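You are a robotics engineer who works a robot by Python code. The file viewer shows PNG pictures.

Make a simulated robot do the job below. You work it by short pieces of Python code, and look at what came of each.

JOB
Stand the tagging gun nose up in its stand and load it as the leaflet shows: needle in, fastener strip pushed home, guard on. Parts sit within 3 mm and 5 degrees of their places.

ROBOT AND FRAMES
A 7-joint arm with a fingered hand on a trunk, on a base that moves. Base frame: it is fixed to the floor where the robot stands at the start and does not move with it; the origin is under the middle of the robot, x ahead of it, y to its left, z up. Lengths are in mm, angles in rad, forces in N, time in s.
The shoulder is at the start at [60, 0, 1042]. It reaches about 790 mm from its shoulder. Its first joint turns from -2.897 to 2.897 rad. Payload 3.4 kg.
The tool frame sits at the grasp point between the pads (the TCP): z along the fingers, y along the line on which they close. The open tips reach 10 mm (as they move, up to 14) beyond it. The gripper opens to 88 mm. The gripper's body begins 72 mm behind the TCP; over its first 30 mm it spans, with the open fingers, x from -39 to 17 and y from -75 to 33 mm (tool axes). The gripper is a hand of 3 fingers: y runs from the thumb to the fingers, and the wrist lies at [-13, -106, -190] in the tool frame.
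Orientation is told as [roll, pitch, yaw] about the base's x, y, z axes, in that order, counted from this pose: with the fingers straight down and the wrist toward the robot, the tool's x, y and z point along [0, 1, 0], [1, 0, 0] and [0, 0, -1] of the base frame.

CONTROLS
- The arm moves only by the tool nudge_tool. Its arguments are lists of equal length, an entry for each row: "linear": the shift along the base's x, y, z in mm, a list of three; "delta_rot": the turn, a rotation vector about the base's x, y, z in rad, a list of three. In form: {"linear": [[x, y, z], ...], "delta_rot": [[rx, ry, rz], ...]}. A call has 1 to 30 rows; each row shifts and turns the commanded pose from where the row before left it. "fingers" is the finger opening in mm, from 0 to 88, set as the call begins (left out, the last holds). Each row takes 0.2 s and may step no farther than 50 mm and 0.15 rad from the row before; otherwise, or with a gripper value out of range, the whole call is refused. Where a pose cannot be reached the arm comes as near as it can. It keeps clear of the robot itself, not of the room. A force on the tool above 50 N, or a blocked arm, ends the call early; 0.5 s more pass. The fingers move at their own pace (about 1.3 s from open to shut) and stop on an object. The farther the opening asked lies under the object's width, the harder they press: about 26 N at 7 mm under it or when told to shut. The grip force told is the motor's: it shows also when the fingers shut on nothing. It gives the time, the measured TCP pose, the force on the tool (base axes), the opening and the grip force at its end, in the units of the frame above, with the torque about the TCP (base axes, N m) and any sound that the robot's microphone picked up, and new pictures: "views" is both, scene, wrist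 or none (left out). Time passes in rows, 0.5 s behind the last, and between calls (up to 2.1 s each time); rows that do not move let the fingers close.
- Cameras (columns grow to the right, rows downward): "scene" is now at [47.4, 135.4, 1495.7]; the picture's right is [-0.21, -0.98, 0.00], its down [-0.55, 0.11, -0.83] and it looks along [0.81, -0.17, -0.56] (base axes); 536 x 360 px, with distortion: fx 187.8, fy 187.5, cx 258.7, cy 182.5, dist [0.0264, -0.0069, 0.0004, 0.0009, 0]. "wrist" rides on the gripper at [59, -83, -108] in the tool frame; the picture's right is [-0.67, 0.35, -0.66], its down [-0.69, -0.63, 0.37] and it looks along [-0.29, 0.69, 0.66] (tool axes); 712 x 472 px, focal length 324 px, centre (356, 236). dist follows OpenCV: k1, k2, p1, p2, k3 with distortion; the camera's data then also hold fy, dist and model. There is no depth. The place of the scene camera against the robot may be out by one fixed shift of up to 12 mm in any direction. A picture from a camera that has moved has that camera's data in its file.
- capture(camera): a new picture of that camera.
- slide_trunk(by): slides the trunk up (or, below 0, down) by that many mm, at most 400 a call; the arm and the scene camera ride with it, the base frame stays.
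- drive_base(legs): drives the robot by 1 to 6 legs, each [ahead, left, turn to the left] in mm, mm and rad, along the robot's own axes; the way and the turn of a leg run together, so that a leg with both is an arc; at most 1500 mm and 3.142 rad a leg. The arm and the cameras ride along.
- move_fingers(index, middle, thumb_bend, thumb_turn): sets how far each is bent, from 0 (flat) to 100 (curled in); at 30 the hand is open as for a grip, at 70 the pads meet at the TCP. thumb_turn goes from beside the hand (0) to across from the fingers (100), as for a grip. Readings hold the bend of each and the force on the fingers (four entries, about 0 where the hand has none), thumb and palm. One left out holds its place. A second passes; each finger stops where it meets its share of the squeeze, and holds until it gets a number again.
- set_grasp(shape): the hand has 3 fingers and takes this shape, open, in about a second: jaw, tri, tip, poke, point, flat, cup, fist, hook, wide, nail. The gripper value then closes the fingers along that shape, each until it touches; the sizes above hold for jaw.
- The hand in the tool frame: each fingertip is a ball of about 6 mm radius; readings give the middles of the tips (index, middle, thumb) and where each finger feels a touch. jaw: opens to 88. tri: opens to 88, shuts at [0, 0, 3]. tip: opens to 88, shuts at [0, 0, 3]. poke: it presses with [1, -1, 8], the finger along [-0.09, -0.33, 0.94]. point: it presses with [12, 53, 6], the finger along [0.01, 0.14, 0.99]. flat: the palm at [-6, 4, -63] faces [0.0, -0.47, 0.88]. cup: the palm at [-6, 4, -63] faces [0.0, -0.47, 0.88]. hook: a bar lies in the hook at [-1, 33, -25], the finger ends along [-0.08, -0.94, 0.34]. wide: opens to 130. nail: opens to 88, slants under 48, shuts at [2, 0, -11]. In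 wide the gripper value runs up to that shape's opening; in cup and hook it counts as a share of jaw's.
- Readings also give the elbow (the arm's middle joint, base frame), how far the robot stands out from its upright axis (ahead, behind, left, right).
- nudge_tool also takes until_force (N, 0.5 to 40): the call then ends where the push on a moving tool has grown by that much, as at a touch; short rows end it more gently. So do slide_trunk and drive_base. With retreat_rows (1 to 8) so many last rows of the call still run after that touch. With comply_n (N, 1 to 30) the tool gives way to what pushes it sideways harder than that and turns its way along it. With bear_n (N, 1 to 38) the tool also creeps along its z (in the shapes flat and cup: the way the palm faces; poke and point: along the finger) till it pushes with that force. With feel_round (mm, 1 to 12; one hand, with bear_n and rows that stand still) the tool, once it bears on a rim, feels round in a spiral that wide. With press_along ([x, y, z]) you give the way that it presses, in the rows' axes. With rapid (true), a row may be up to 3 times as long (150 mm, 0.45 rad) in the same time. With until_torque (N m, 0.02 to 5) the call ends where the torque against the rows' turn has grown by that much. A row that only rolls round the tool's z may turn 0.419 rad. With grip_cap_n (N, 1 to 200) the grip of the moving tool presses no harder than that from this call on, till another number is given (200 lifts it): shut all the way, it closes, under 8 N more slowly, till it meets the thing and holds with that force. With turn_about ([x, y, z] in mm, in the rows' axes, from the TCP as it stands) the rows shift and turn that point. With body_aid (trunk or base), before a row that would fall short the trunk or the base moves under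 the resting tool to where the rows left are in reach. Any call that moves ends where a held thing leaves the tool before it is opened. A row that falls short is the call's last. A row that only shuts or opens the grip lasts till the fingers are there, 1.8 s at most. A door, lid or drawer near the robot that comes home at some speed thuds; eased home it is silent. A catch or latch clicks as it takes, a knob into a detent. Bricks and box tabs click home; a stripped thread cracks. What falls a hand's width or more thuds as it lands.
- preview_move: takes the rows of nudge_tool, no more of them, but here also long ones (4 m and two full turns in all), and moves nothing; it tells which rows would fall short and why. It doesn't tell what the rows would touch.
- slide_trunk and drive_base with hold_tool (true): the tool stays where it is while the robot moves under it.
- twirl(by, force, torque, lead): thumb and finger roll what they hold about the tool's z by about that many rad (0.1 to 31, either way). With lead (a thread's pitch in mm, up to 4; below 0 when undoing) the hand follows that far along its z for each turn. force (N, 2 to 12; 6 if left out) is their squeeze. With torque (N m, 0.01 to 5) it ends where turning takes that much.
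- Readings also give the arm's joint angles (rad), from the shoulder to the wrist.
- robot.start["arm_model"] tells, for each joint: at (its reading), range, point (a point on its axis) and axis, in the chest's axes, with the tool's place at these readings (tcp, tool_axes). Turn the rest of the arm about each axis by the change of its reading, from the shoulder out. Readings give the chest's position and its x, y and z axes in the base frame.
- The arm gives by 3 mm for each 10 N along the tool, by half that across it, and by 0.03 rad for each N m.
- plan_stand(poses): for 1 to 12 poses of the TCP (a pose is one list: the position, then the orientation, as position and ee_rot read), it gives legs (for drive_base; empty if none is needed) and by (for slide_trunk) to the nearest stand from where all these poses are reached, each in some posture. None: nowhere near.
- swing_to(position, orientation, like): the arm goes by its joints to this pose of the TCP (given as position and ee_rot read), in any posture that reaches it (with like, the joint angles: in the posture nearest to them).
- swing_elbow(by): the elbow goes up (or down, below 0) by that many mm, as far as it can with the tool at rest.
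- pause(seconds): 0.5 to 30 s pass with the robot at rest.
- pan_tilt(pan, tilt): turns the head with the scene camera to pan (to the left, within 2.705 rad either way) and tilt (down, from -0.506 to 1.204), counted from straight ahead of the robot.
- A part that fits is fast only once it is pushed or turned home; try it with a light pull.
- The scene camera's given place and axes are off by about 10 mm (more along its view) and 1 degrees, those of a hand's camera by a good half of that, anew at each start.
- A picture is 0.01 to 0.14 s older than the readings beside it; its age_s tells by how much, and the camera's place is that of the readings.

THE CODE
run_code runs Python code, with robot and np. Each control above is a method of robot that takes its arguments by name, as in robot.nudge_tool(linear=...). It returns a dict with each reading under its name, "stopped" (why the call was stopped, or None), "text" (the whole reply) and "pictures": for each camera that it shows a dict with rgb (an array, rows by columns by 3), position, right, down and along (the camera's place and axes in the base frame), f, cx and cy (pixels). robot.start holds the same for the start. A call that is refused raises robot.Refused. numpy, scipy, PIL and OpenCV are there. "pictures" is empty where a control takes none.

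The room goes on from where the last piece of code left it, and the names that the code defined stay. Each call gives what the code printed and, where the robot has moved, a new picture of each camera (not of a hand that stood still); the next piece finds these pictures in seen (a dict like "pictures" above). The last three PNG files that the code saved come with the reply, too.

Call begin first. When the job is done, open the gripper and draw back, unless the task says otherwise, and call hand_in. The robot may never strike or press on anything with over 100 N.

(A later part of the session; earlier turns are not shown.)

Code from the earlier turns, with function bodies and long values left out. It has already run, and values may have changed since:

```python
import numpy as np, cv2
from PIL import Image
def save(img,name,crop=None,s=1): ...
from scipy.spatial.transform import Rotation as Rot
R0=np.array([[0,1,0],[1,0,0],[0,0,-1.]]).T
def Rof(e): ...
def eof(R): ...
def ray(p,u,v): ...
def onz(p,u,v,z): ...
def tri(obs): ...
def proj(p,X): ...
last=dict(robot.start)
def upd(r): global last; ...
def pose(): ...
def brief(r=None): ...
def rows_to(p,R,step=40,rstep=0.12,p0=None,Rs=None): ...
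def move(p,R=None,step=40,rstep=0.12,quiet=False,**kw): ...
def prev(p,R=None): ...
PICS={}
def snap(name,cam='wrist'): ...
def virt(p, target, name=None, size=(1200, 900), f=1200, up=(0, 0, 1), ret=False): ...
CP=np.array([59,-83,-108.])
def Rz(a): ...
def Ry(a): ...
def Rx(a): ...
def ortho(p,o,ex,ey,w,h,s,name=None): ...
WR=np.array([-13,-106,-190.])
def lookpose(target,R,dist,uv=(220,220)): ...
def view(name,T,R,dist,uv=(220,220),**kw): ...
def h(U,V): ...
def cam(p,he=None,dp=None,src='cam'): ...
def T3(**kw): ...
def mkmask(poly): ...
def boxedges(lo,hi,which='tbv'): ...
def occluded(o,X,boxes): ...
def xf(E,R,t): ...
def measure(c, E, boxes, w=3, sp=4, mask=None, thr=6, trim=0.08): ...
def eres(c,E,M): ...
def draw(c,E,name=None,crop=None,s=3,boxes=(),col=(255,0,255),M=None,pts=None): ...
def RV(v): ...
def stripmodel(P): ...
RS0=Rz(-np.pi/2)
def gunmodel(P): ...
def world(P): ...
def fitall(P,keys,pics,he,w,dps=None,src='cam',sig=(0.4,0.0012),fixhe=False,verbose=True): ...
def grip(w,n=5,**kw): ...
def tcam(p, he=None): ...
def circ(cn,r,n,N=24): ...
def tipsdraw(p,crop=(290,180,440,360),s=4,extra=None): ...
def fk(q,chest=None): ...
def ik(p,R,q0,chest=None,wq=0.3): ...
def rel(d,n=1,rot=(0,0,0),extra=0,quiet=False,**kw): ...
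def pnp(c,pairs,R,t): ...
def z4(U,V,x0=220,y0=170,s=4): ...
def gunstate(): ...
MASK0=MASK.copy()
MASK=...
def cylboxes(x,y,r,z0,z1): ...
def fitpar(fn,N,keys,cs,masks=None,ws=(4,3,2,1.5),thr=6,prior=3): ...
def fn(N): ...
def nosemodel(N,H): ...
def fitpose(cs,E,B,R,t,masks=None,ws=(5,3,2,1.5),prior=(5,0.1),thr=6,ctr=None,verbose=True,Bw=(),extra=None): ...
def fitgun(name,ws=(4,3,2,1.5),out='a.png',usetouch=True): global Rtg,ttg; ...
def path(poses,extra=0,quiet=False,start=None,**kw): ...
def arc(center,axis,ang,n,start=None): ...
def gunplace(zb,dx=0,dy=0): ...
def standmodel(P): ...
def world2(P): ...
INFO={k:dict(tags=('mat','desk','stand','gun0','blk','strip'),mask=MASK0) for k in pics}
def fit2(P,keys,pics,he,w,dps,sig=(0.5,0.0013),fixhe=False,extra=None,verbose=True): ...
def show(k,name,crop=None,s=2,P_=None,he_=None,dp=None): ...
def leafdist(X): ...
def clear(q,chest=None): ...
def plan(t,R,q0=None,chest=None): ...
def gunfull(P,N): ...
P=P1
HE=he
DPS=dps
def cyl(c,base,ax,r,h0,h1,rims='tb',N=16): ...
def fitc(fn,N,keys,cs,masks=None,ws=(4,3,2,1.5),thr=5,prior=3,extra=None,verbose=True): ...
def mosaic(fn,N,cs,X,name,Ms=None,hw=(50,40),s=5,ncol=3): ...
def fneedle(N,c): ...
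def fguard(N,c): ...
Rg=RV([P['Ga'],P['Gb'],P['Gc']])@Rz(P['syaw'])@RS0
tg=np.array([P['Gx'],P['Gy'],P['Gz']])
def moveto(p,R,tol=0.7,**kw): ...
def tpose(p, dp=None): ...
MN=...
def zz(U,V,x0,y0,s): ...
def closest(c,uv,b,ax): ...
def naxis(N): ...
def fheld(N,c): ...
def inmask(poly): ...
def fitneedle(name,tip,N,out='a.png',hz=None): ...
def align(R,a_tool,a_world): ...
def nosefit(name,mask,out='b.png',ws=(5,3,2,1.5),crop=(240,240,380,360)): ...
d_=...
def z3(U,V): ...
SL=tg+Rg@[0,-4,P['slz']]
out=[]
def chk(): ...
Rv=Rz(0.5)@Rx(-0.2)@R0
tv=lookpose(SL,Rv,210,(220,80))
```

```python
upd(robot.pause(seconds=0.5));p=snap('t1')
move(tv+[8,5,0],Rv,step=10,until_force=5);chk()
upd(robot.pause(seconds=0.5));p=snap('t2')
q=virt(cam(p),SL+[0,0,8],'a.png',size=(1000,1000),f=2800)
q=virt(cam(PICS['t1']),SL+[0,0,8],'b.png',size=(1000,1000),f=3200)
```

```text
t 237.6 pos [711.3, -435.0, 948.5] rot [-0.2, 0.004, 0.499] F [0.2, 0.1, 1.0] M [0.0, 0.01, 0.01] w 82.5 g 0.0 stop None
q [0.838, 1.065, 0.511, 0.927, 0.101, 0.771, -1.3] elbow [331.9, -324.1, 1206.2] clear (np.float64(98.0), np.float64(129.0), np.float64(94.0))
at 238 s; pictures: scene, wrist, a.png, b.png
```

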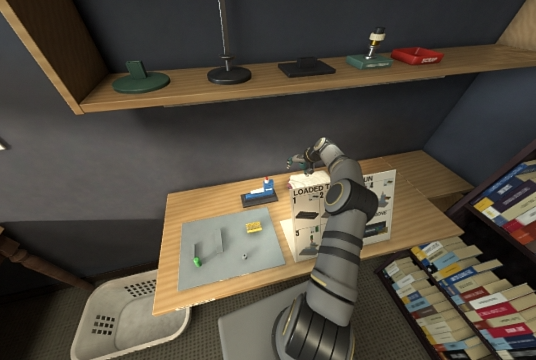

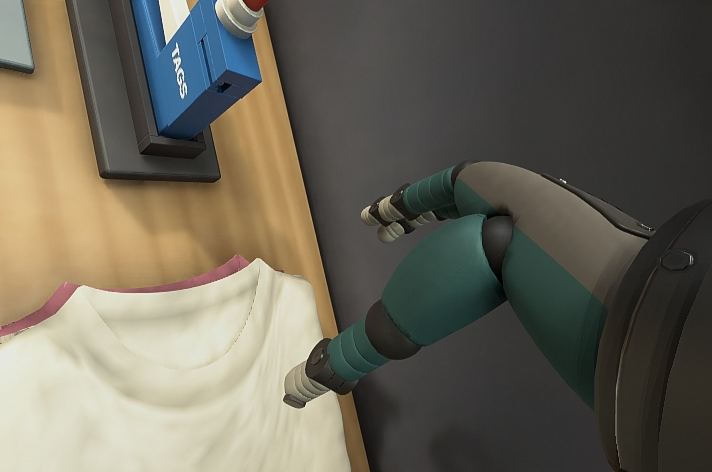

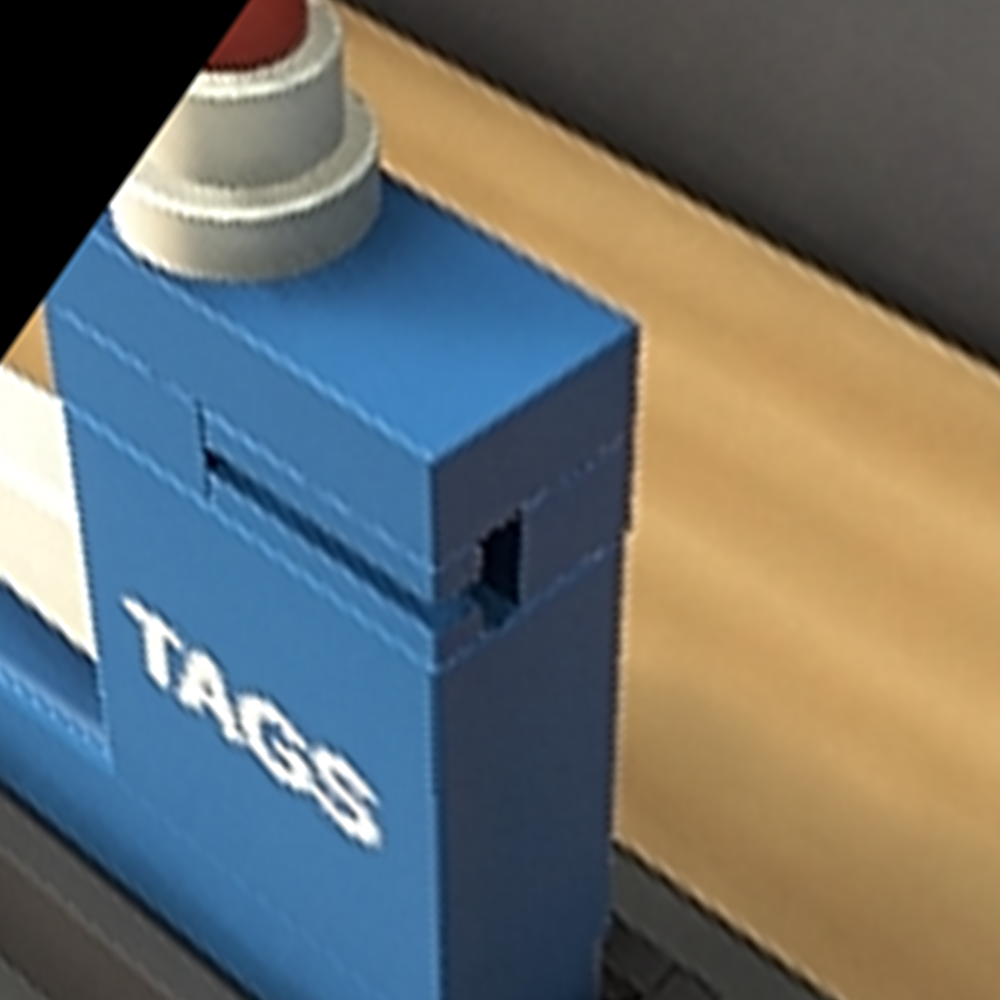

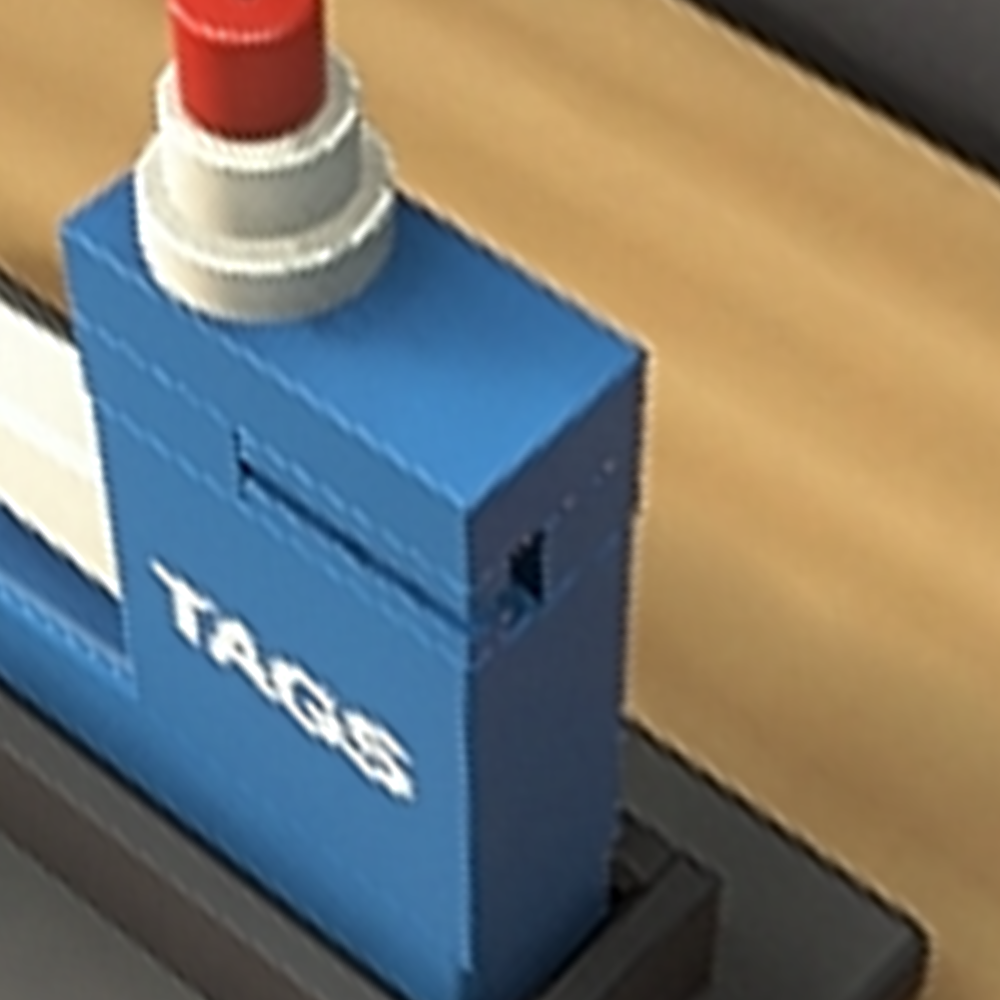

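```python
HD=dict(f=-10.5,b=11.0,b2=10.5,w=45.3,H=102.0,s1=84.85,s2=87.5,t1=-5.8,t2=-1.4,u1=80.7,u2=91.7,sl=25)
def headmodel(Q,slot=True):
    f,b,b2,w,H=Q['f'],Q['b'],Q['b2'],Q['w'],Q['H']
    E=boxedges((-w,f,Q['u1']+1),(0,b,H),'tv')+boxedges((-w,f,36),(0,b2,Q['u1']-1),'v')
    E+=[((-Q['sl'],f,z),(0,f,z)) for z in(Q['s1'],Q['s2'])]+[((-Q['sl'],f,Q['s1']),(-Q['sl'],f,Q['s2']))]
    if slot: E+=[((0,Q['t2'],Q['u1']+1),(0,Q['t2'],Q['u2'])),((0,Q['t1'],Q['s2']+0.5),(0,Q['t1'],Q['u2'])),((0,Q['t1'],Q['u2']),(0,Q['t2'],Q['u2']))]
    nx=P['nx'];ny=P['ny']
    B=[((-w,f,Q['u1']),(0,b,H)),((-w,f,0),(0,b2,Q['u1'])),((-112,-6,36),(-w,6,55))]+cylboxes(nx,ny,10.4,H,H+7.4)+cylboxes(nx,ny,8.3,H,H+16)+cylboxes(nx,ny,6.3,H,H+27)
    return np.array(E,float),B
def fhead(Q,c):
    k=c['key'];R=RV([Q[k+'a'],Q[k+'b'],Q[k+'c']])@Rg;ctr=np.array([-15,0,86.]);t=tg+Rg@ctr+[Q[k+'x'],Q[k+'y'],Q[k+'z']]-R@ctr
    E,B=headmodel(Q);return xf(E,R,t),[(R,t,lo,hi) for lo,hi in B]
ks=['t1','t2','e1','e2','e3','g12','n13'];cs=[dict(cam(PICS[k],HE,DPS.get(k)),key=k) for k in ks]
Q=dict(HD);pk=[];pr={}
for k in ks:
    for s in 'xyzabc': Q[k+s]=0;pk.append(k+s);pr[k+s]=(0.004 if s in'abc' else 2.0 if k[0] in'tn' else 0.6)
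pr.update(f=0.01,H=0.01)
masks=[MASK0]*5+[MASK,MN]
Q,Ms=fitc(fhead,Q,pk,cs,masks,ws=(5,3),prior=pr,verbose=False)
Q,Ms=fitc(fhead,Q,['b','b2','w','s1','s2','t1','t2','u2','sl']+pk,cs,masks,ws=(2,1.5,1.2),prior=pr)
HD={k:Q[k] for k in HD}
mosaic(fhead,Q,cs[:6],SL+Rg@[-15,0,0],'a.png',Ms,hw=(55,55),s=5)
k='t2';R=RV([Q[k+'a'],Q[k+'b'],Q[k+'c']])@Rg;ctr=np.array([-15,0,86.]);t=tg+Rg@ctr+[Q[k+'x'],Q[k+'y'],Q[k+'z']]-R@ctr
im=ortho(cs[1],t+R@[0,-15,105],R[:,1],-R[:,2],30,30,30)
im=np.clip(im.astype(float)*2,0,255).astype(np.uint8)
for i in range(0,31,5): im[:12,min(i*30,899)]=255;im[min(i*30,899),:12]=255
Image.fromarray(im).save('b.png')
```

```text
n 1223 mad 0.13 {'b': (11.241, 0.081), 'b2': (10.497, 0.105), 'w': (45.211, 0.103), 's1': (85.201, 0.124), 's2': (87.708, 0.121), 't1': (-5.185, 0.327), 't2': (-1.25, 0.23), 'u2': (91.119, 0.469), 'sl': (25.825, 0.257), 't1x': (-0.324, 0.45), 't1y': (-2.278, 0.349), 't1z': (-0.841, 0.695), 't1a': (0.005, 0.003), 't1b': (0.001, 0.003), 't1c': (-0.006, 0.003), 't2x': (0.476, 0.386), 't2y': (0.823, 0.341), 't2z': (-0.746, 0.466), 't2a': (0.006, 0.003), 't2b': (0.003, 0.003), 't2c': (-0.009, 0.003), 'e1x': (0.105, 0.084), 'e1y': (-0.12, 0.315), 'e1z': (-0.235, 0.422), 'e1a': (0.001, 0.004), 'e1b': (0.004, 0.002), 'e1c': (0.001, 0.003), 'e2x': (-0.184, 0.229), 'e2y': (0.071, 0.187), 'e2z': (0.06, 0.401), 'e2a': (0.001, 0.003), 'e2b': (-0.001, 0.003), 'e2c': (-0.003, 0.003), 'e3x': (-0.011, 0.314), 'e3y': (0.027, 0.286), 'e3z': (-0.26, 0.29), 'e3a': (-0.002, 0.003), 'e3b': (-0.001, 0.003), 'e3c': (0.002, 0.003), 'g12x': (-0.344, 0.239), 'g12y': (0.366, 0.29), 'g12z': (0.141, 0.148), 'g12a': (0.001, 0.002), 'g12b': (0.0, 0.003), 'g12c': (-0.002, 0.003), 'n13x': (0.412, 0.069), 'n13y': (1.281, 0.531), 'n13z': (-0.405, 0.701), 'n13a': (0.002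, 0.004), 'n13b': (0.006, 0.002), 'n13c': (0.005, 0.002)}
at 238 s; pictures: a.png, b.png
```

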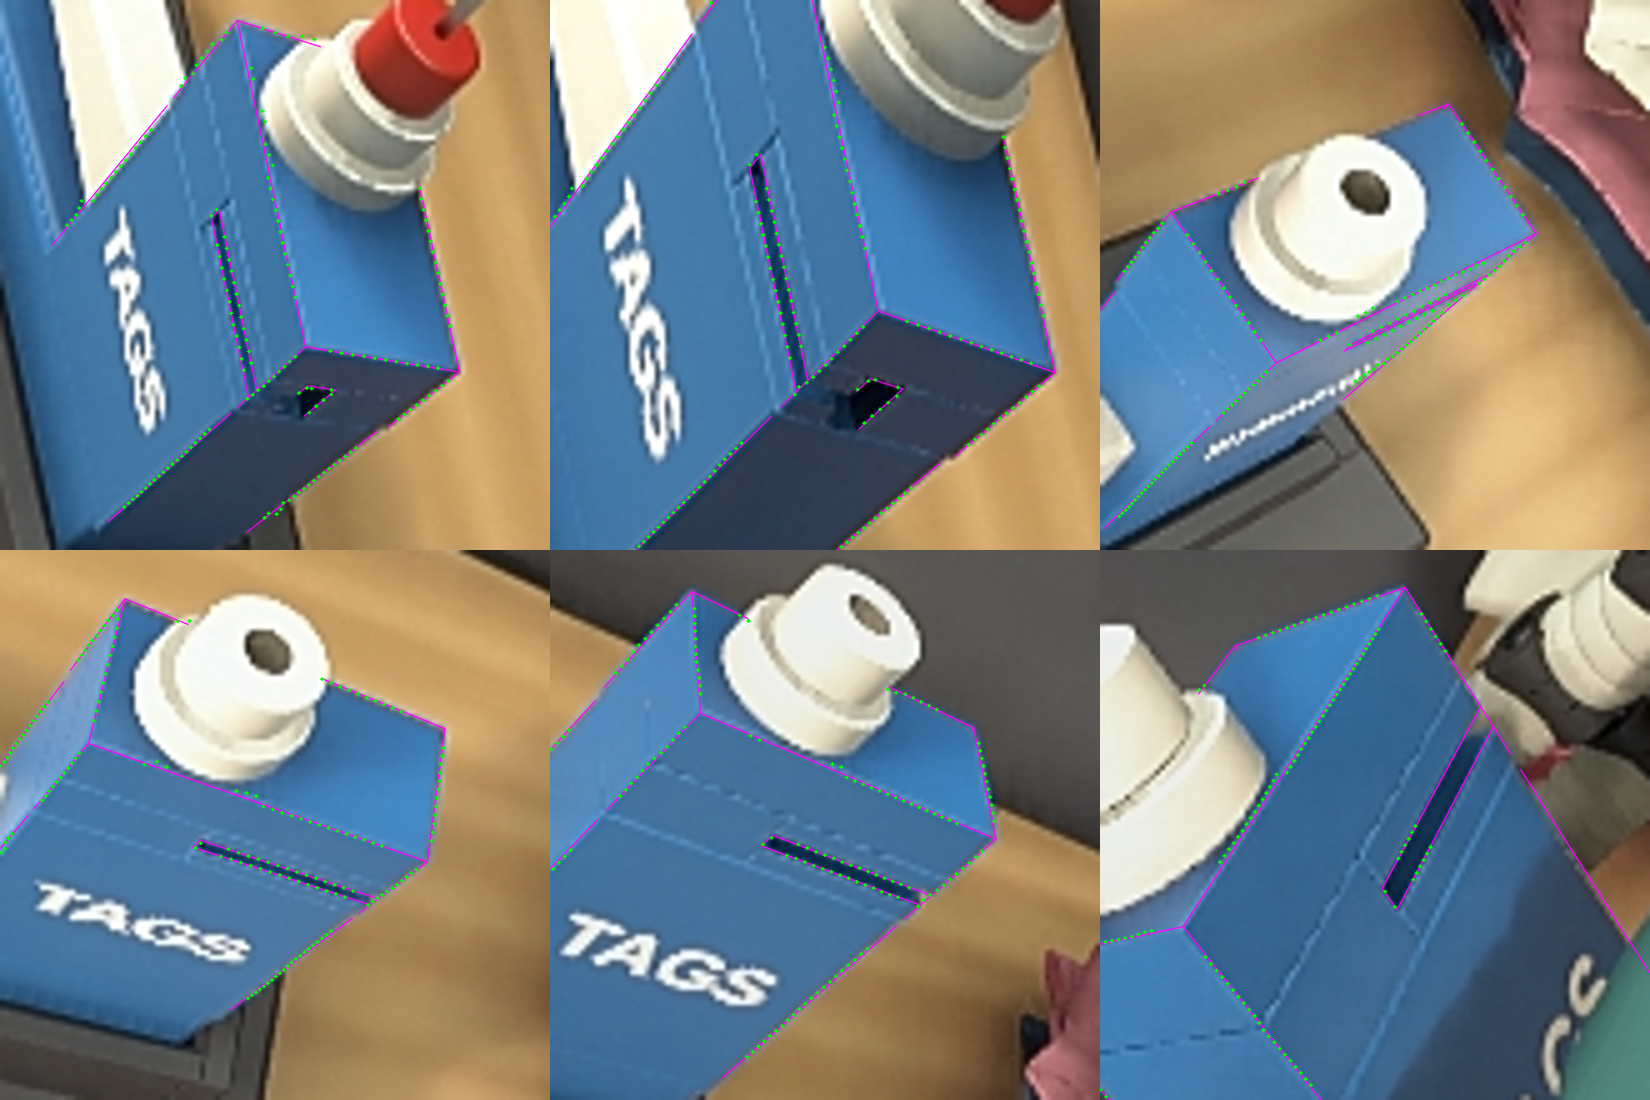

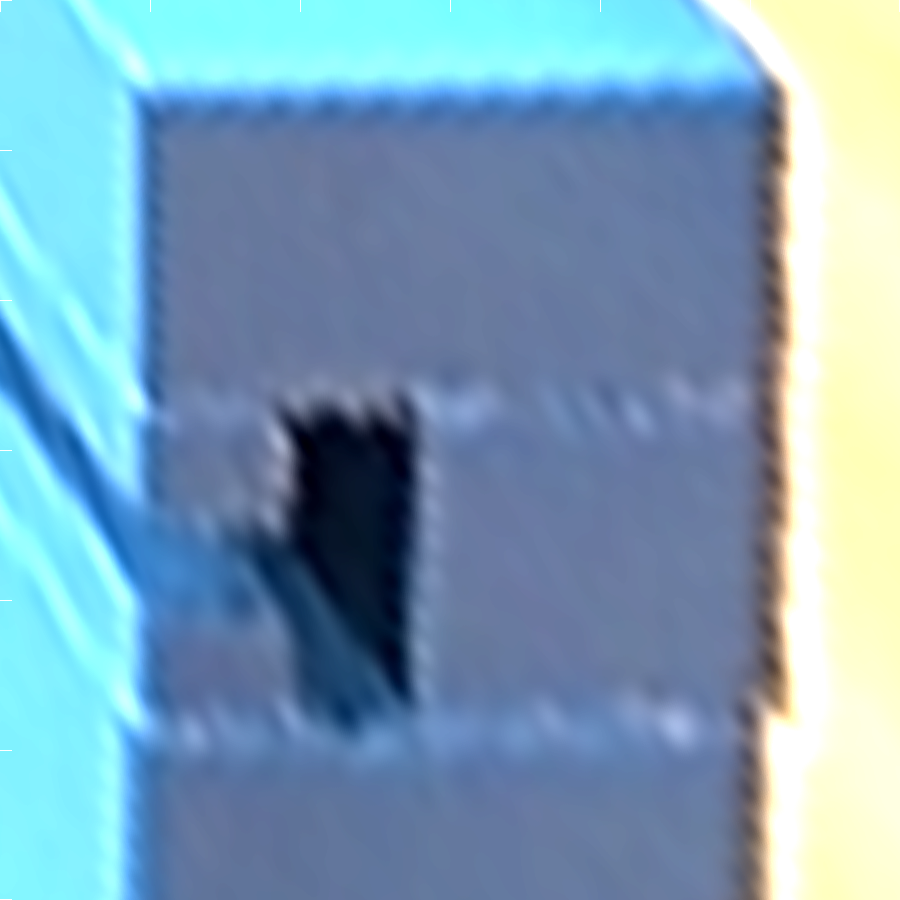

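```python
move([700,-430,1015],Rv,step=15);
move([660,-230,1020],Rz(-0.1)@R0,step=25,rstep=0.08);chk()
TT=np.array([559,-163.6,831.])
V=[('u1',Rz(-1.5)@Ry(-0.15)@R0,190,(220,200)),('u2',Rz(-0.7)@Ry(-0.2)@R0,190,(220,200)),('u3',Rz(-0.1)@R0,180,(220,170))]
for n_,R,d,uv in V:
    t=lookpose(TT,R,d,uv);plan(t,R);print([ (t+R@np.array([0,s,10])).round() for s in(-50,50)])
```

```text
t 239.6 pos [699.9, -430.0, 1014.9] rot [-0.202, 0.004, 0.499] F [0.0, -0.6, 0.0] M [0.0, 0.04, 0.01] w 82.5 g 0.1 stop None
t 242.0 pos [661.4, -231.0, 1019.8] rot [0.001, -0.009, -0.098] F [-0.3, -0.5, -0.7] M [0.0, 0.0, -0.03] w 82.5 g 0.2 stop None
q [0.323, 0.335, 0.157, 1.785, 0.023, 0.375, -0.117] elbow [273.3, -186.6, 1344.2] clear (np.float64(161.0), np.float64(126.0), np.float64(153.0))
t [ 485. -137.  875.] q [-1.357  0.901 -0.97   2.115 -0.018  0.789  1.994] err 0.0 elbow [ 236.   48. 1254.] wrist [ 463.   -5. 1046.] leaflet clearance (np.float64(280.0), np.float64(171.0), np.float64(252.0))
[array([482., -89., 857.]), array([ 489., -188.,  872.])]
t [ 487. -196.  873.] q [ 0.529  0.51   0.695  2.566  1.039 -0.997 -0.421] err 7.9 elbow [ 303. -214. 1322.] wrist [ 379. -112. 1037.] leaflet clearance (np.float64(201.0), np.float64(97.0), np.float64(194.0))
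[array([ 451., -166.,  853.]), array([ 526., -229.,  873.])]
t [ 524. -241.  863.] q [ 0.59   0.412  0.263  2.401 -0.225 -0.291 -0.045] err 0.0 elbow [ 279. -225. 1333.] wrist [ 417. -244. 1053.] leaflet clearance (np.float64(95.0), np.float64(32.0), np.float64(105.0))
[array([ 474., -237.,  853.]), array([ 573., -246.,  853.])]
at 242 s; pictures: scene, wrist
```

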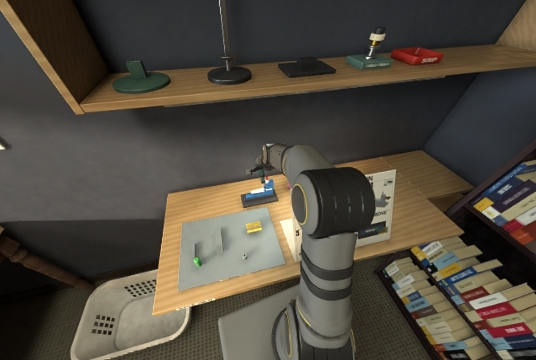

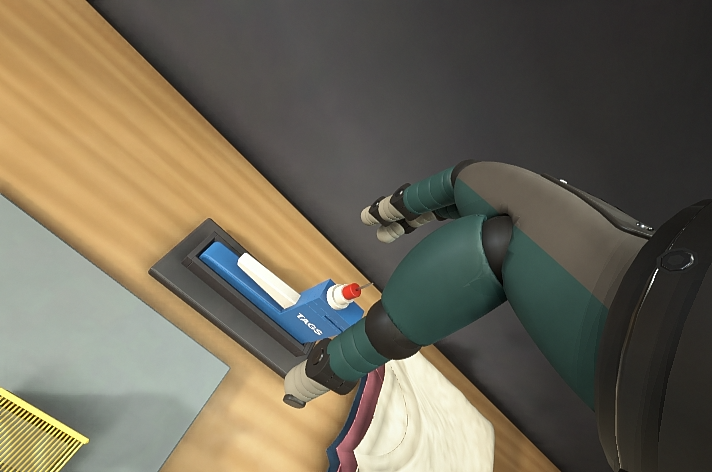

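```python
move([600,-150,980],Rz(-0.8)@R0,step=25,rstep=0.1)
p=view('u1',TT+[0,25,0],Rz(-1.55)@Ry(-0.1)@R0,170,(280,270),step=20,rstep=0.1);chk()
q=virt(cam(p),TT+[0,20,-5],'a.png',size=(1200,900),f=2400)
p=view('u2',TT+[0,10,0],Rz(-0.6)@R0,175,(290,250),step=20,rstep=0.1);chk()
q=virt(cam(p),TT+[0,0,-5],'b.png',size=(1200,900),f=2200)
```

```text
t 244.2 pos [598.8, -148.3, 981.4] rot [0.004, 0.008, -0.799] F [0.2, -0.8, -0.1] M [0.0, -0.02, -0.01] w 82.5 g 0.0 stop None
t 246.4 pos [535.0, -129.5, 860.9] rot [0.0, -0.103, -1.55] F [0.4, -0.4, 0.2] M [-0.02, -0.01, 0.02] w 82.5 g 0.0 stop None
u1 elbow [314.3, -28.5, 1277.6] q [-0.782, 0.759, -0.436, 1.874, -0.487, 0.93, 2.323]
q [-0.782, 0.759, -0.436, 1.874, -0.487, 0.93, 2.323] elbow [314.3, -28.5, 1277.6] clear (np.float64(279.0), np.float64(189.0), np.float64(271.0))
t 249.5 pos [526.3, -167.0, 863.2] rot [-0.004, -0.005, -0.603] F [-0.1, -0.3, 0.0] M [0.01, 0.0, -0.03] w 82.5 g 0.0 stop None
u2 elbow [251.9, 44.3, 1248.4] q [-1.293, 0.944, -1.152, 2.379, -1.19, -0.276, 2.344]
q [-1.293, 0.944, -1.152, 2.379, -1.19, -0.276, 2.344] elbow [251.9, 44.3, 1248.4] clear (np.float64(181.0), np.float64(123.0), np.float64(209.0))
at 250 s; pictures: scene, wrist, a.png, b.png
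```

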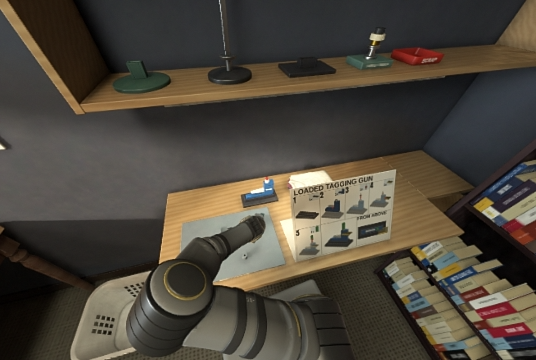

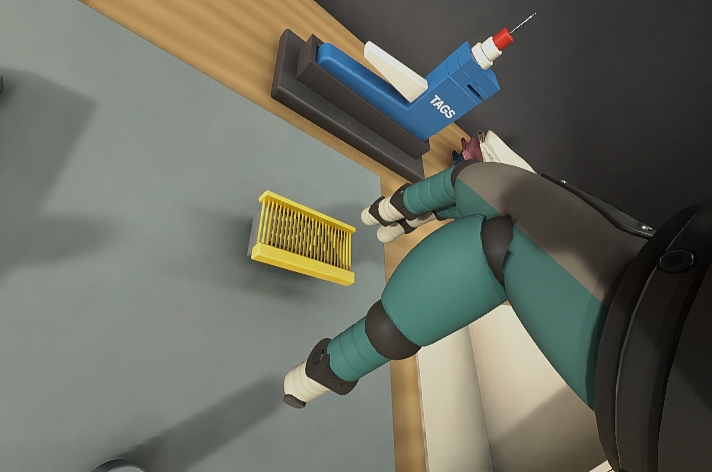

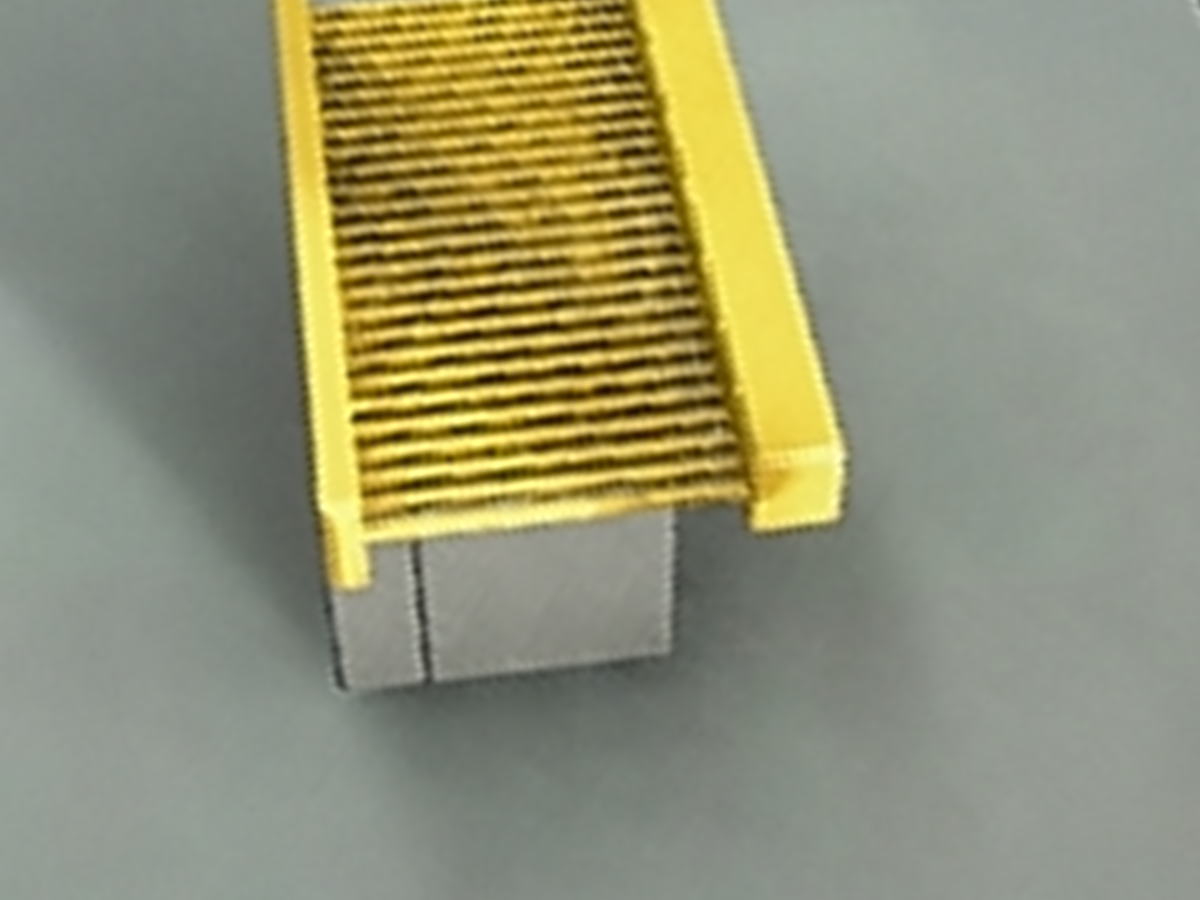

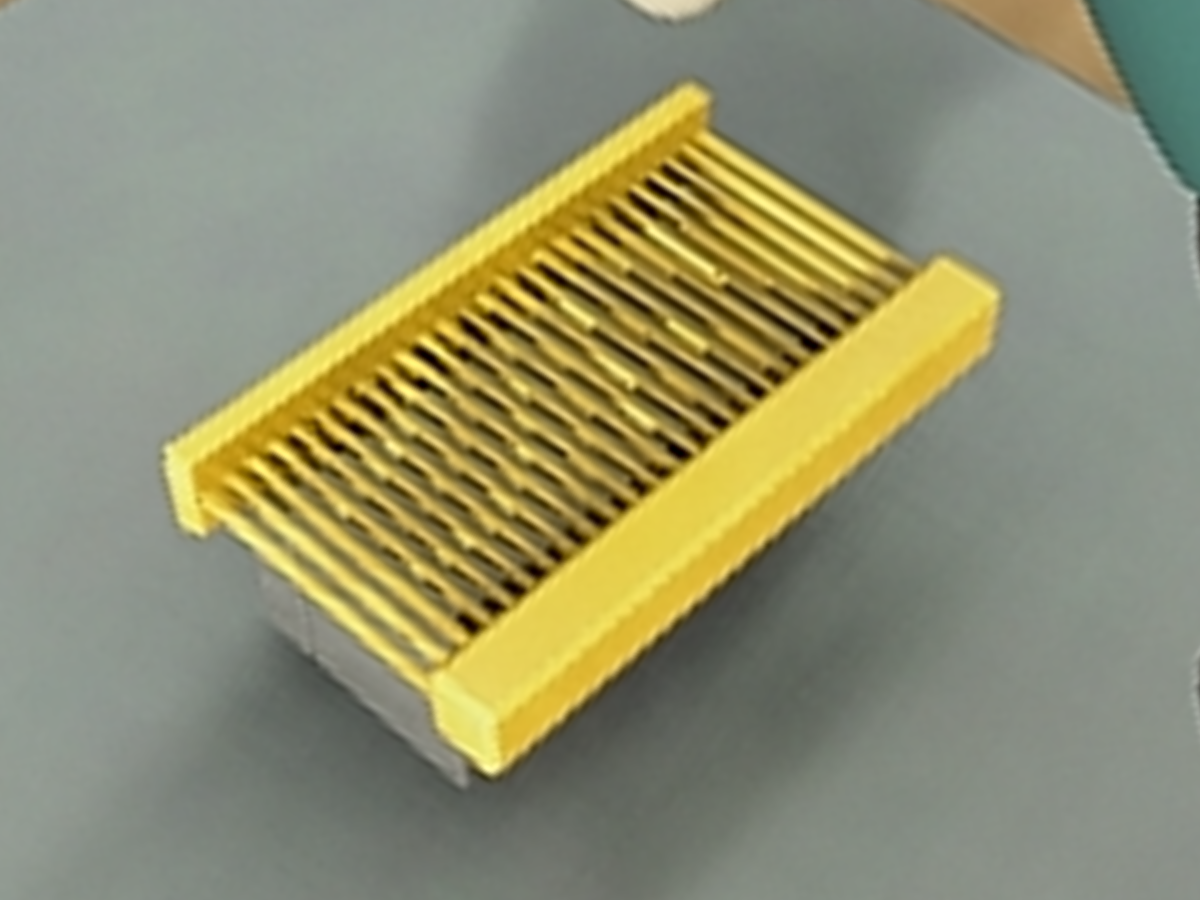

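```python
SD=dict(L=61.5,W=37.3,tb=2.8,th=9.7,pb=6.6,ph=7.2,ft=1.3,fx=0.5)
def stripE(S):
    L=S['L']/2;W=S['W']/2
    b1=((-L,W-S['tb'],-S['th']/2),(L,W,S['th']/2));b2=((-L,-W,-S['ph']/2),(L,-W+S['pb'],S['ph']/2))
    E=[]
    # silhouette edges only: top rim, lower outer edges, end faces
    E+=boxedges(*b1,'tv')+[((-L,W,-S['th']/2),(L,W,-S['th']/2)),((-L,W-S['tb'],-S['th']/2),(-L,W,-S['th']/2))]
    E+=boxedges(*b2,'tv')+[((-L,-W,-S['ph']/2),(L,-W,-S['ph']/2)),((-L,-W,-S['ph']/2),(-L,-W+S['pb'],-S['ph']/2))]
    return np.array(E,float),[b1,b2,((-L+0.5,-W,-0.9),(L-0.5,W,0.9))]
def fstrip(Q,c):
    k=c['key'];R=RV([Q['ra'],Q['rb'],0])@Rz(Q['yaw'])@RS0;t=np.array([Q['x']+Q[k+'x'],Q['y']+Q[k+'y'],Q['z']+Q[k+'z']])
    E,B=stripE(Q);return xf(E,R,t),[(R,t,lo,hi) for lo,hi in B]
ks=['u1','u2','c7','c8','n2','c4','n6','c6'];cs=[dict(cam(PICS[k],HE,DPS.get(k)),key=k) for k in ks]
Q=dict(SD,x=P['tx'],y=P['ty'],z=P['tz'],yaw=P['tyaw'],ra=0,rb=0);pk=[];pr=dict(yaw=0.02,ra=0.02,rb=0.02,x=0.01,y=0.01,z=0.01)
for k in ks:
    for s in'xyz':Q[k+s]=0;pk.append(k+s);pr[k+s]=1.5 if k[0]=='u' else 0.6
Q,Ms=fitc(fstrip,Q,pk,cs,ws=(5,3),prior=pr,verbose=False,thr=12)
Q,Ms=fitc(fstrip,Q,['L','W','tb','th','pb','ph','yaw','ra','rb']+pk,cs,ws=(2,1.5,1.2),prior=pr,thr=12)
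SD={k:Q[k] for k in SD};SQ=Q
mosaic(fstrip,Q,cs[:4],TT,'a.png',Ms,hw=(70,55),s=6,ncol=2)
Rt0=Rz(Q['yaw'])@RS0;tt0=np.array([Q['x'],Q['y'],Q['z']])
def z_v(c,U,V,T,f,size): 
    q=virt(c,T,None,size=(10,10),f=f);q['cx'],q['cy']=size[0]/2,size[1]/2;return q,U,V
for nm,U,V in(('low back',338,692),('main front',671,653),('joint',430,683)):
    X=onz(*z_v(cs[0],U,V,TT+[0,20,-5],2400,(1200,900)),P['mz']);print(nm,(X-tt0-[Q['u1x'],Q['u1y'],0])@Rt0)
```

```text
n 1453 mad 0.09 {'L': (61.97, 0.181), 'W': (37.459, 0.08), 'tb': (2.968, 0.052), 'th': (9.207, 0.255), 'pb': (6.676, 0.052), 'ph': (6.942, 0.118), 'yaw': (-0.108, 0.001), 'ra': (-0.001, 0.003), 'rb': (-0.001, 0.004), 'u1x': (0.491, 0.08), 'u1y': (0.505, 0.356), 'u1z': (-0.579, 0.339), 'u2x': (0.152, 0.182), 'u2y': (0.039, 0.235), 'u2z': (0.183, 0.346), 'c7x': (0.028, 0.062), 'c7y': (-0.262, 0.269), 'c7z': (0.65, 0.496), 'c8x': (0.077, 0.174), 'c8y': (0.187, 0.199), 'c8z': (0.114, 0.498), 'n2x': (-0.031, 0.229), 'n2y': (-0.617, 0.368), 'n2z': (-0.539, 0.271), 'c4x': (0.162, 0.235), 'c4y': (0.094, 0.249), 'c4z': (0.643, 0.466), 'n6x': (0.836, 0.211), 'n6y': (1.01, 0.353), 'n6z': (-0.445, 0.318), 'c6x': (-0.034, 0.075), 'c6y': (-0.286, 0.316), 'c6z': (0.267, 0.493)}
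low back [-24.657  19.38  -25.819]
main front [-24.754  -7.642 -25.819]
joint [-24.86   12.006 -25.819]
at 250 s; pictures: a.png
```

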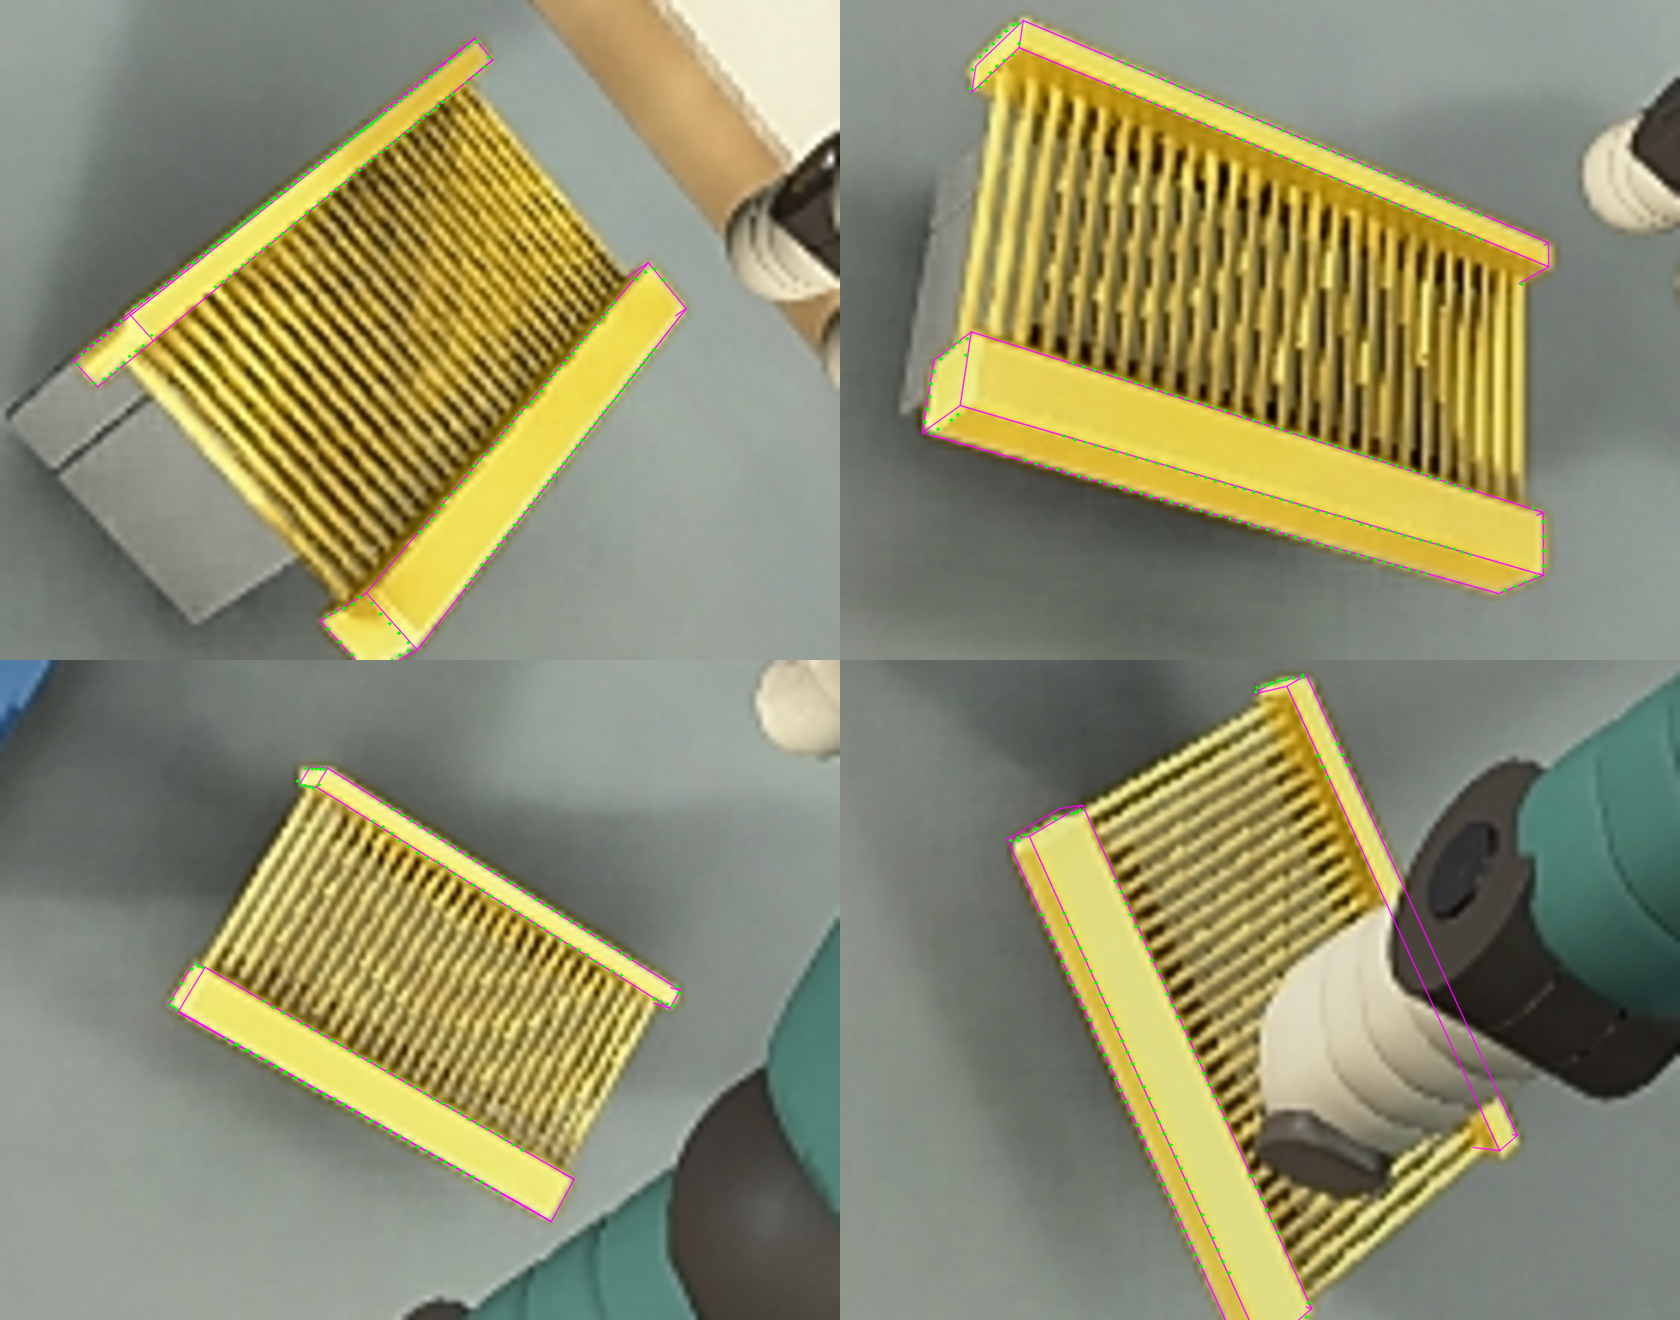

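```python
tt0=np.array([SQ['x']+0.3,SQ['y']+0.2,SQ['z']-0.1]);Rt0=Rz(SQ['yaw'])@RS0
Rp=Rz(SQ['yaw'])@R0;pp=tt0+Rt0@[15.5,0,3.2]
move(pp+[-5,5,45],Rp,step=15,rstep=0.07,fingers=54,grip_cap_n=10);chk()
r=upd(robot.swing_elbow(by=80));brief();chk()
moveto(pp+[0,0,20],Rp,step=8)
upd(robot.pause(seconds=0.5));p=snap('v1')
SE_,SB_=stripE(SD)
def handmask(w):
    m=MASK0.copy()
    c=tcam(PICS['v1']);m=mkmask([(372,225),(400,180),(455,155),(520,160),(650,220),(680,195),(712,190),(712,472),(590,472),(590,415),(505,312),(420,360),(375,345),(378,295),(392,262)])
    for t in w:
        t=np.array(t,float);s=np.sign(t[1])
        for d,rr in((np.array([0,0,2]),8),(np.array([0,2*s,-6]),8.5),(np.array([0,4*s,-14]),9),(np.array([0,4*s,-24]),10),(np.array([0,2*s,-34]),11)):
            X=t+d;uv=proj(c,X)[0];cv2.circle(m,(int(uv[0]),int(uv[1])),int(rr*324/np.linalg.norm(X-c['position']))+2,0,-1)
    return m
def stripfit(name,R,t,out='a.png',ws=(5,3,2,1.5),prior=(2,0.02),crop=(240,190,440,390),extra=None,thr=12):
    # in the tool frame
    p=PICS[name];c=tcam(p);m=handmask(p['read']['fingertips'])
    R,t,Ms=fitpose([c],SE_,SB_,R,t,[m],ws=ws,prior=prior,thr=thr,ctr=(15,0,0),extra=extra)
    if out: draw(c,xf(SE_,R,t),out,crop,6,[(R,t,lo,hi) for lo,hi in SB_],M=Ms[0])
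    return R,t
a1,R1=tpose(p)
Rts,tts=stripfit('v1',R1.T@Rt0,R1.T@(tt0-a1),prior=(1.5,1.5,0.5,0.004,0.004,0.004));print('grip point in tool',tts+Rts@[15.5,0,0],a1,pose()[0])
```

```text
t 252.2 pos [552.5, -174.1, 880.4] rot [0.0, 0.001, -0.107] F [0.0, -0.1, 0.6] M [-0.03, -0.01, 0.01] w 54.2 g 0.1 stop None
q [-1.173, 1.114, -1.306, 2.34, -1.007, -0.817, 1.735] elbow [285.3, 47.8, 1216.3] clear (np.float64(128.0), np.float64(103.0), np.float64(173.0))
t 253.3 pos [551.5, -175.5, 879.7] rot [-0.002, 0.001, -0.105] F [-1.4, -0.7, -0.1] M [0.02, 0.02, -0.01] w 54.3 g 0.0 stop None
q [-1.004, 0.763, -1.107, 2.344, -0.981, -0.541, 1.438] elbow [288.5, -12.5, 1284.7] clear (np.float64(129.0), np.float64(102.0), np.float64(173.0))
t 255.4 pos [559.5, -178.7, 853.0] rot [0.006, 0.001, -0.113] F [0.0, 0.3, 0.0] M [-0.01, 0.0, 0.0] w 54.3 g 0.0 stop None
n 211 mad 0.08 shift [ 0.547 -1.101  0.264] rot deg [0.108 0.027 0.208] sd [0.097 0.191 0.277] [0.19  0.188 0.136]
grip point in tool [-1.86  -2.415 21.879] [ 559.221 -176.77   853.945] [ 559.4 -178.5  853. ]
at 256 s; pictures: scene, wrist, a.png
```

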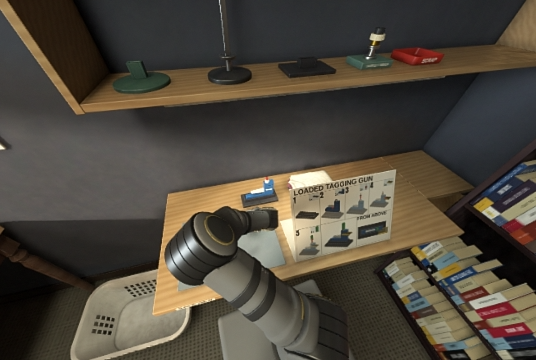

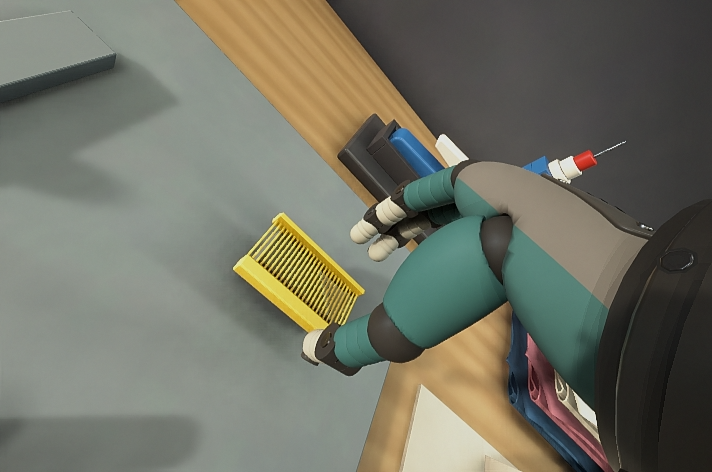

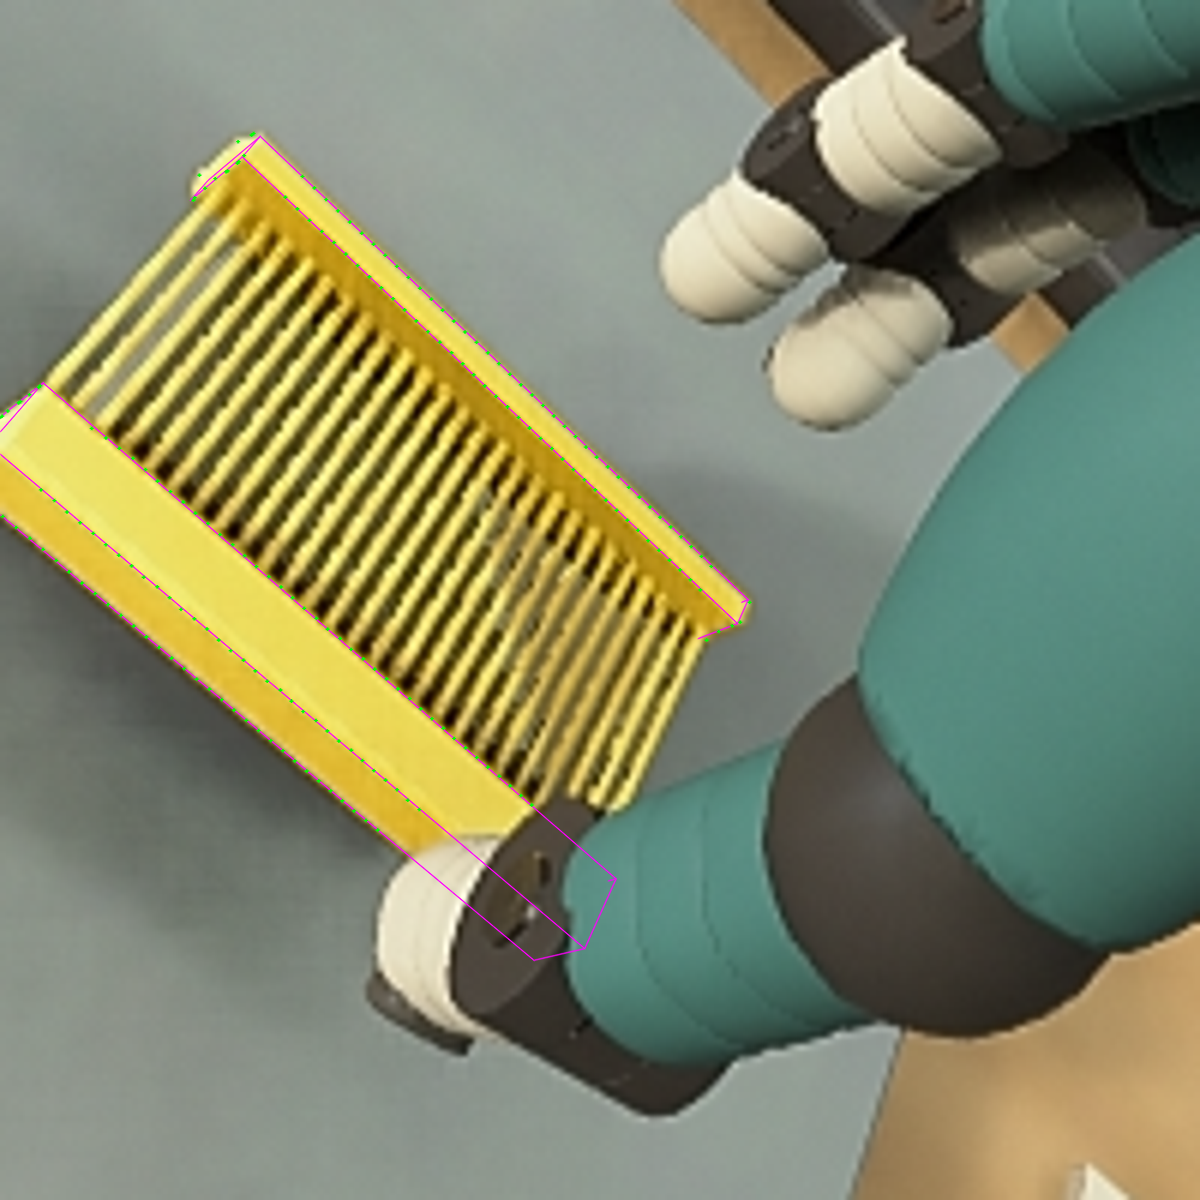

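```python
d=tts+Rts@[15.5,0,0]-[0,0,3.0]
dr=Rot.from_matrix(Rp@R1.T).as_rotvec()*0.5
rel(R1@[d[0],d[1],0],n=1,rot=dr,extra=1)
rel([0,0,-d[2]],n=9,until_force=2)
upd(robot.pause(seconds=0.6));p=snap('v2');a1,R1=tpose(p);print(last['finger forces'])
Rts,tts=stripfit('v2',R1.T@Rt0,R1.T@(tt0-a1),prior=(1.5,1.5,0.5,0.004,0.004,0.004),crop=(220,190,420,390));print('grip point in tool',tts+Rts@[15.5,0,0],a1,pose()[0])
print(Rts)
```

```text
t 256.4 pos [556.9, -179.1, 854.2] rot [-0.001, 0.0, -0.114] F [-1.0, 0.7, 0.8] M [0.02, 0.03, -0.03] w 54.3 g 0.2 stop None
t 258.6 pos [556.7, -179.0, 835.0] rot [-0.001, 0.0, -0.114] F [0.3, 1.4, -0.4] M [0.03, 0.0, 0.0] w 54.3 g 0.0 stop None
[0.0, 0.1, 0.1, 0.0, 0.1, 0.0]
n 200 mad 0.11 shift [-0.121 -2.096  0.116] rot deg [ 0.009 -0.029  0.166] sd [0.083 0.219 0.285] [0.186 0.182 0.138]
grip point in tool [0.63  0.482 2.333] [ 555.007 -179.283  834.532] [ 556.8 -179.   834.9]
[[-1.     0.002 -0.   ]
 [ 0.002  1.    -0.001]
 [ 0.    -0.001 -1.   ]]
at 259 s; pictures: scene, wrist, a.png
```

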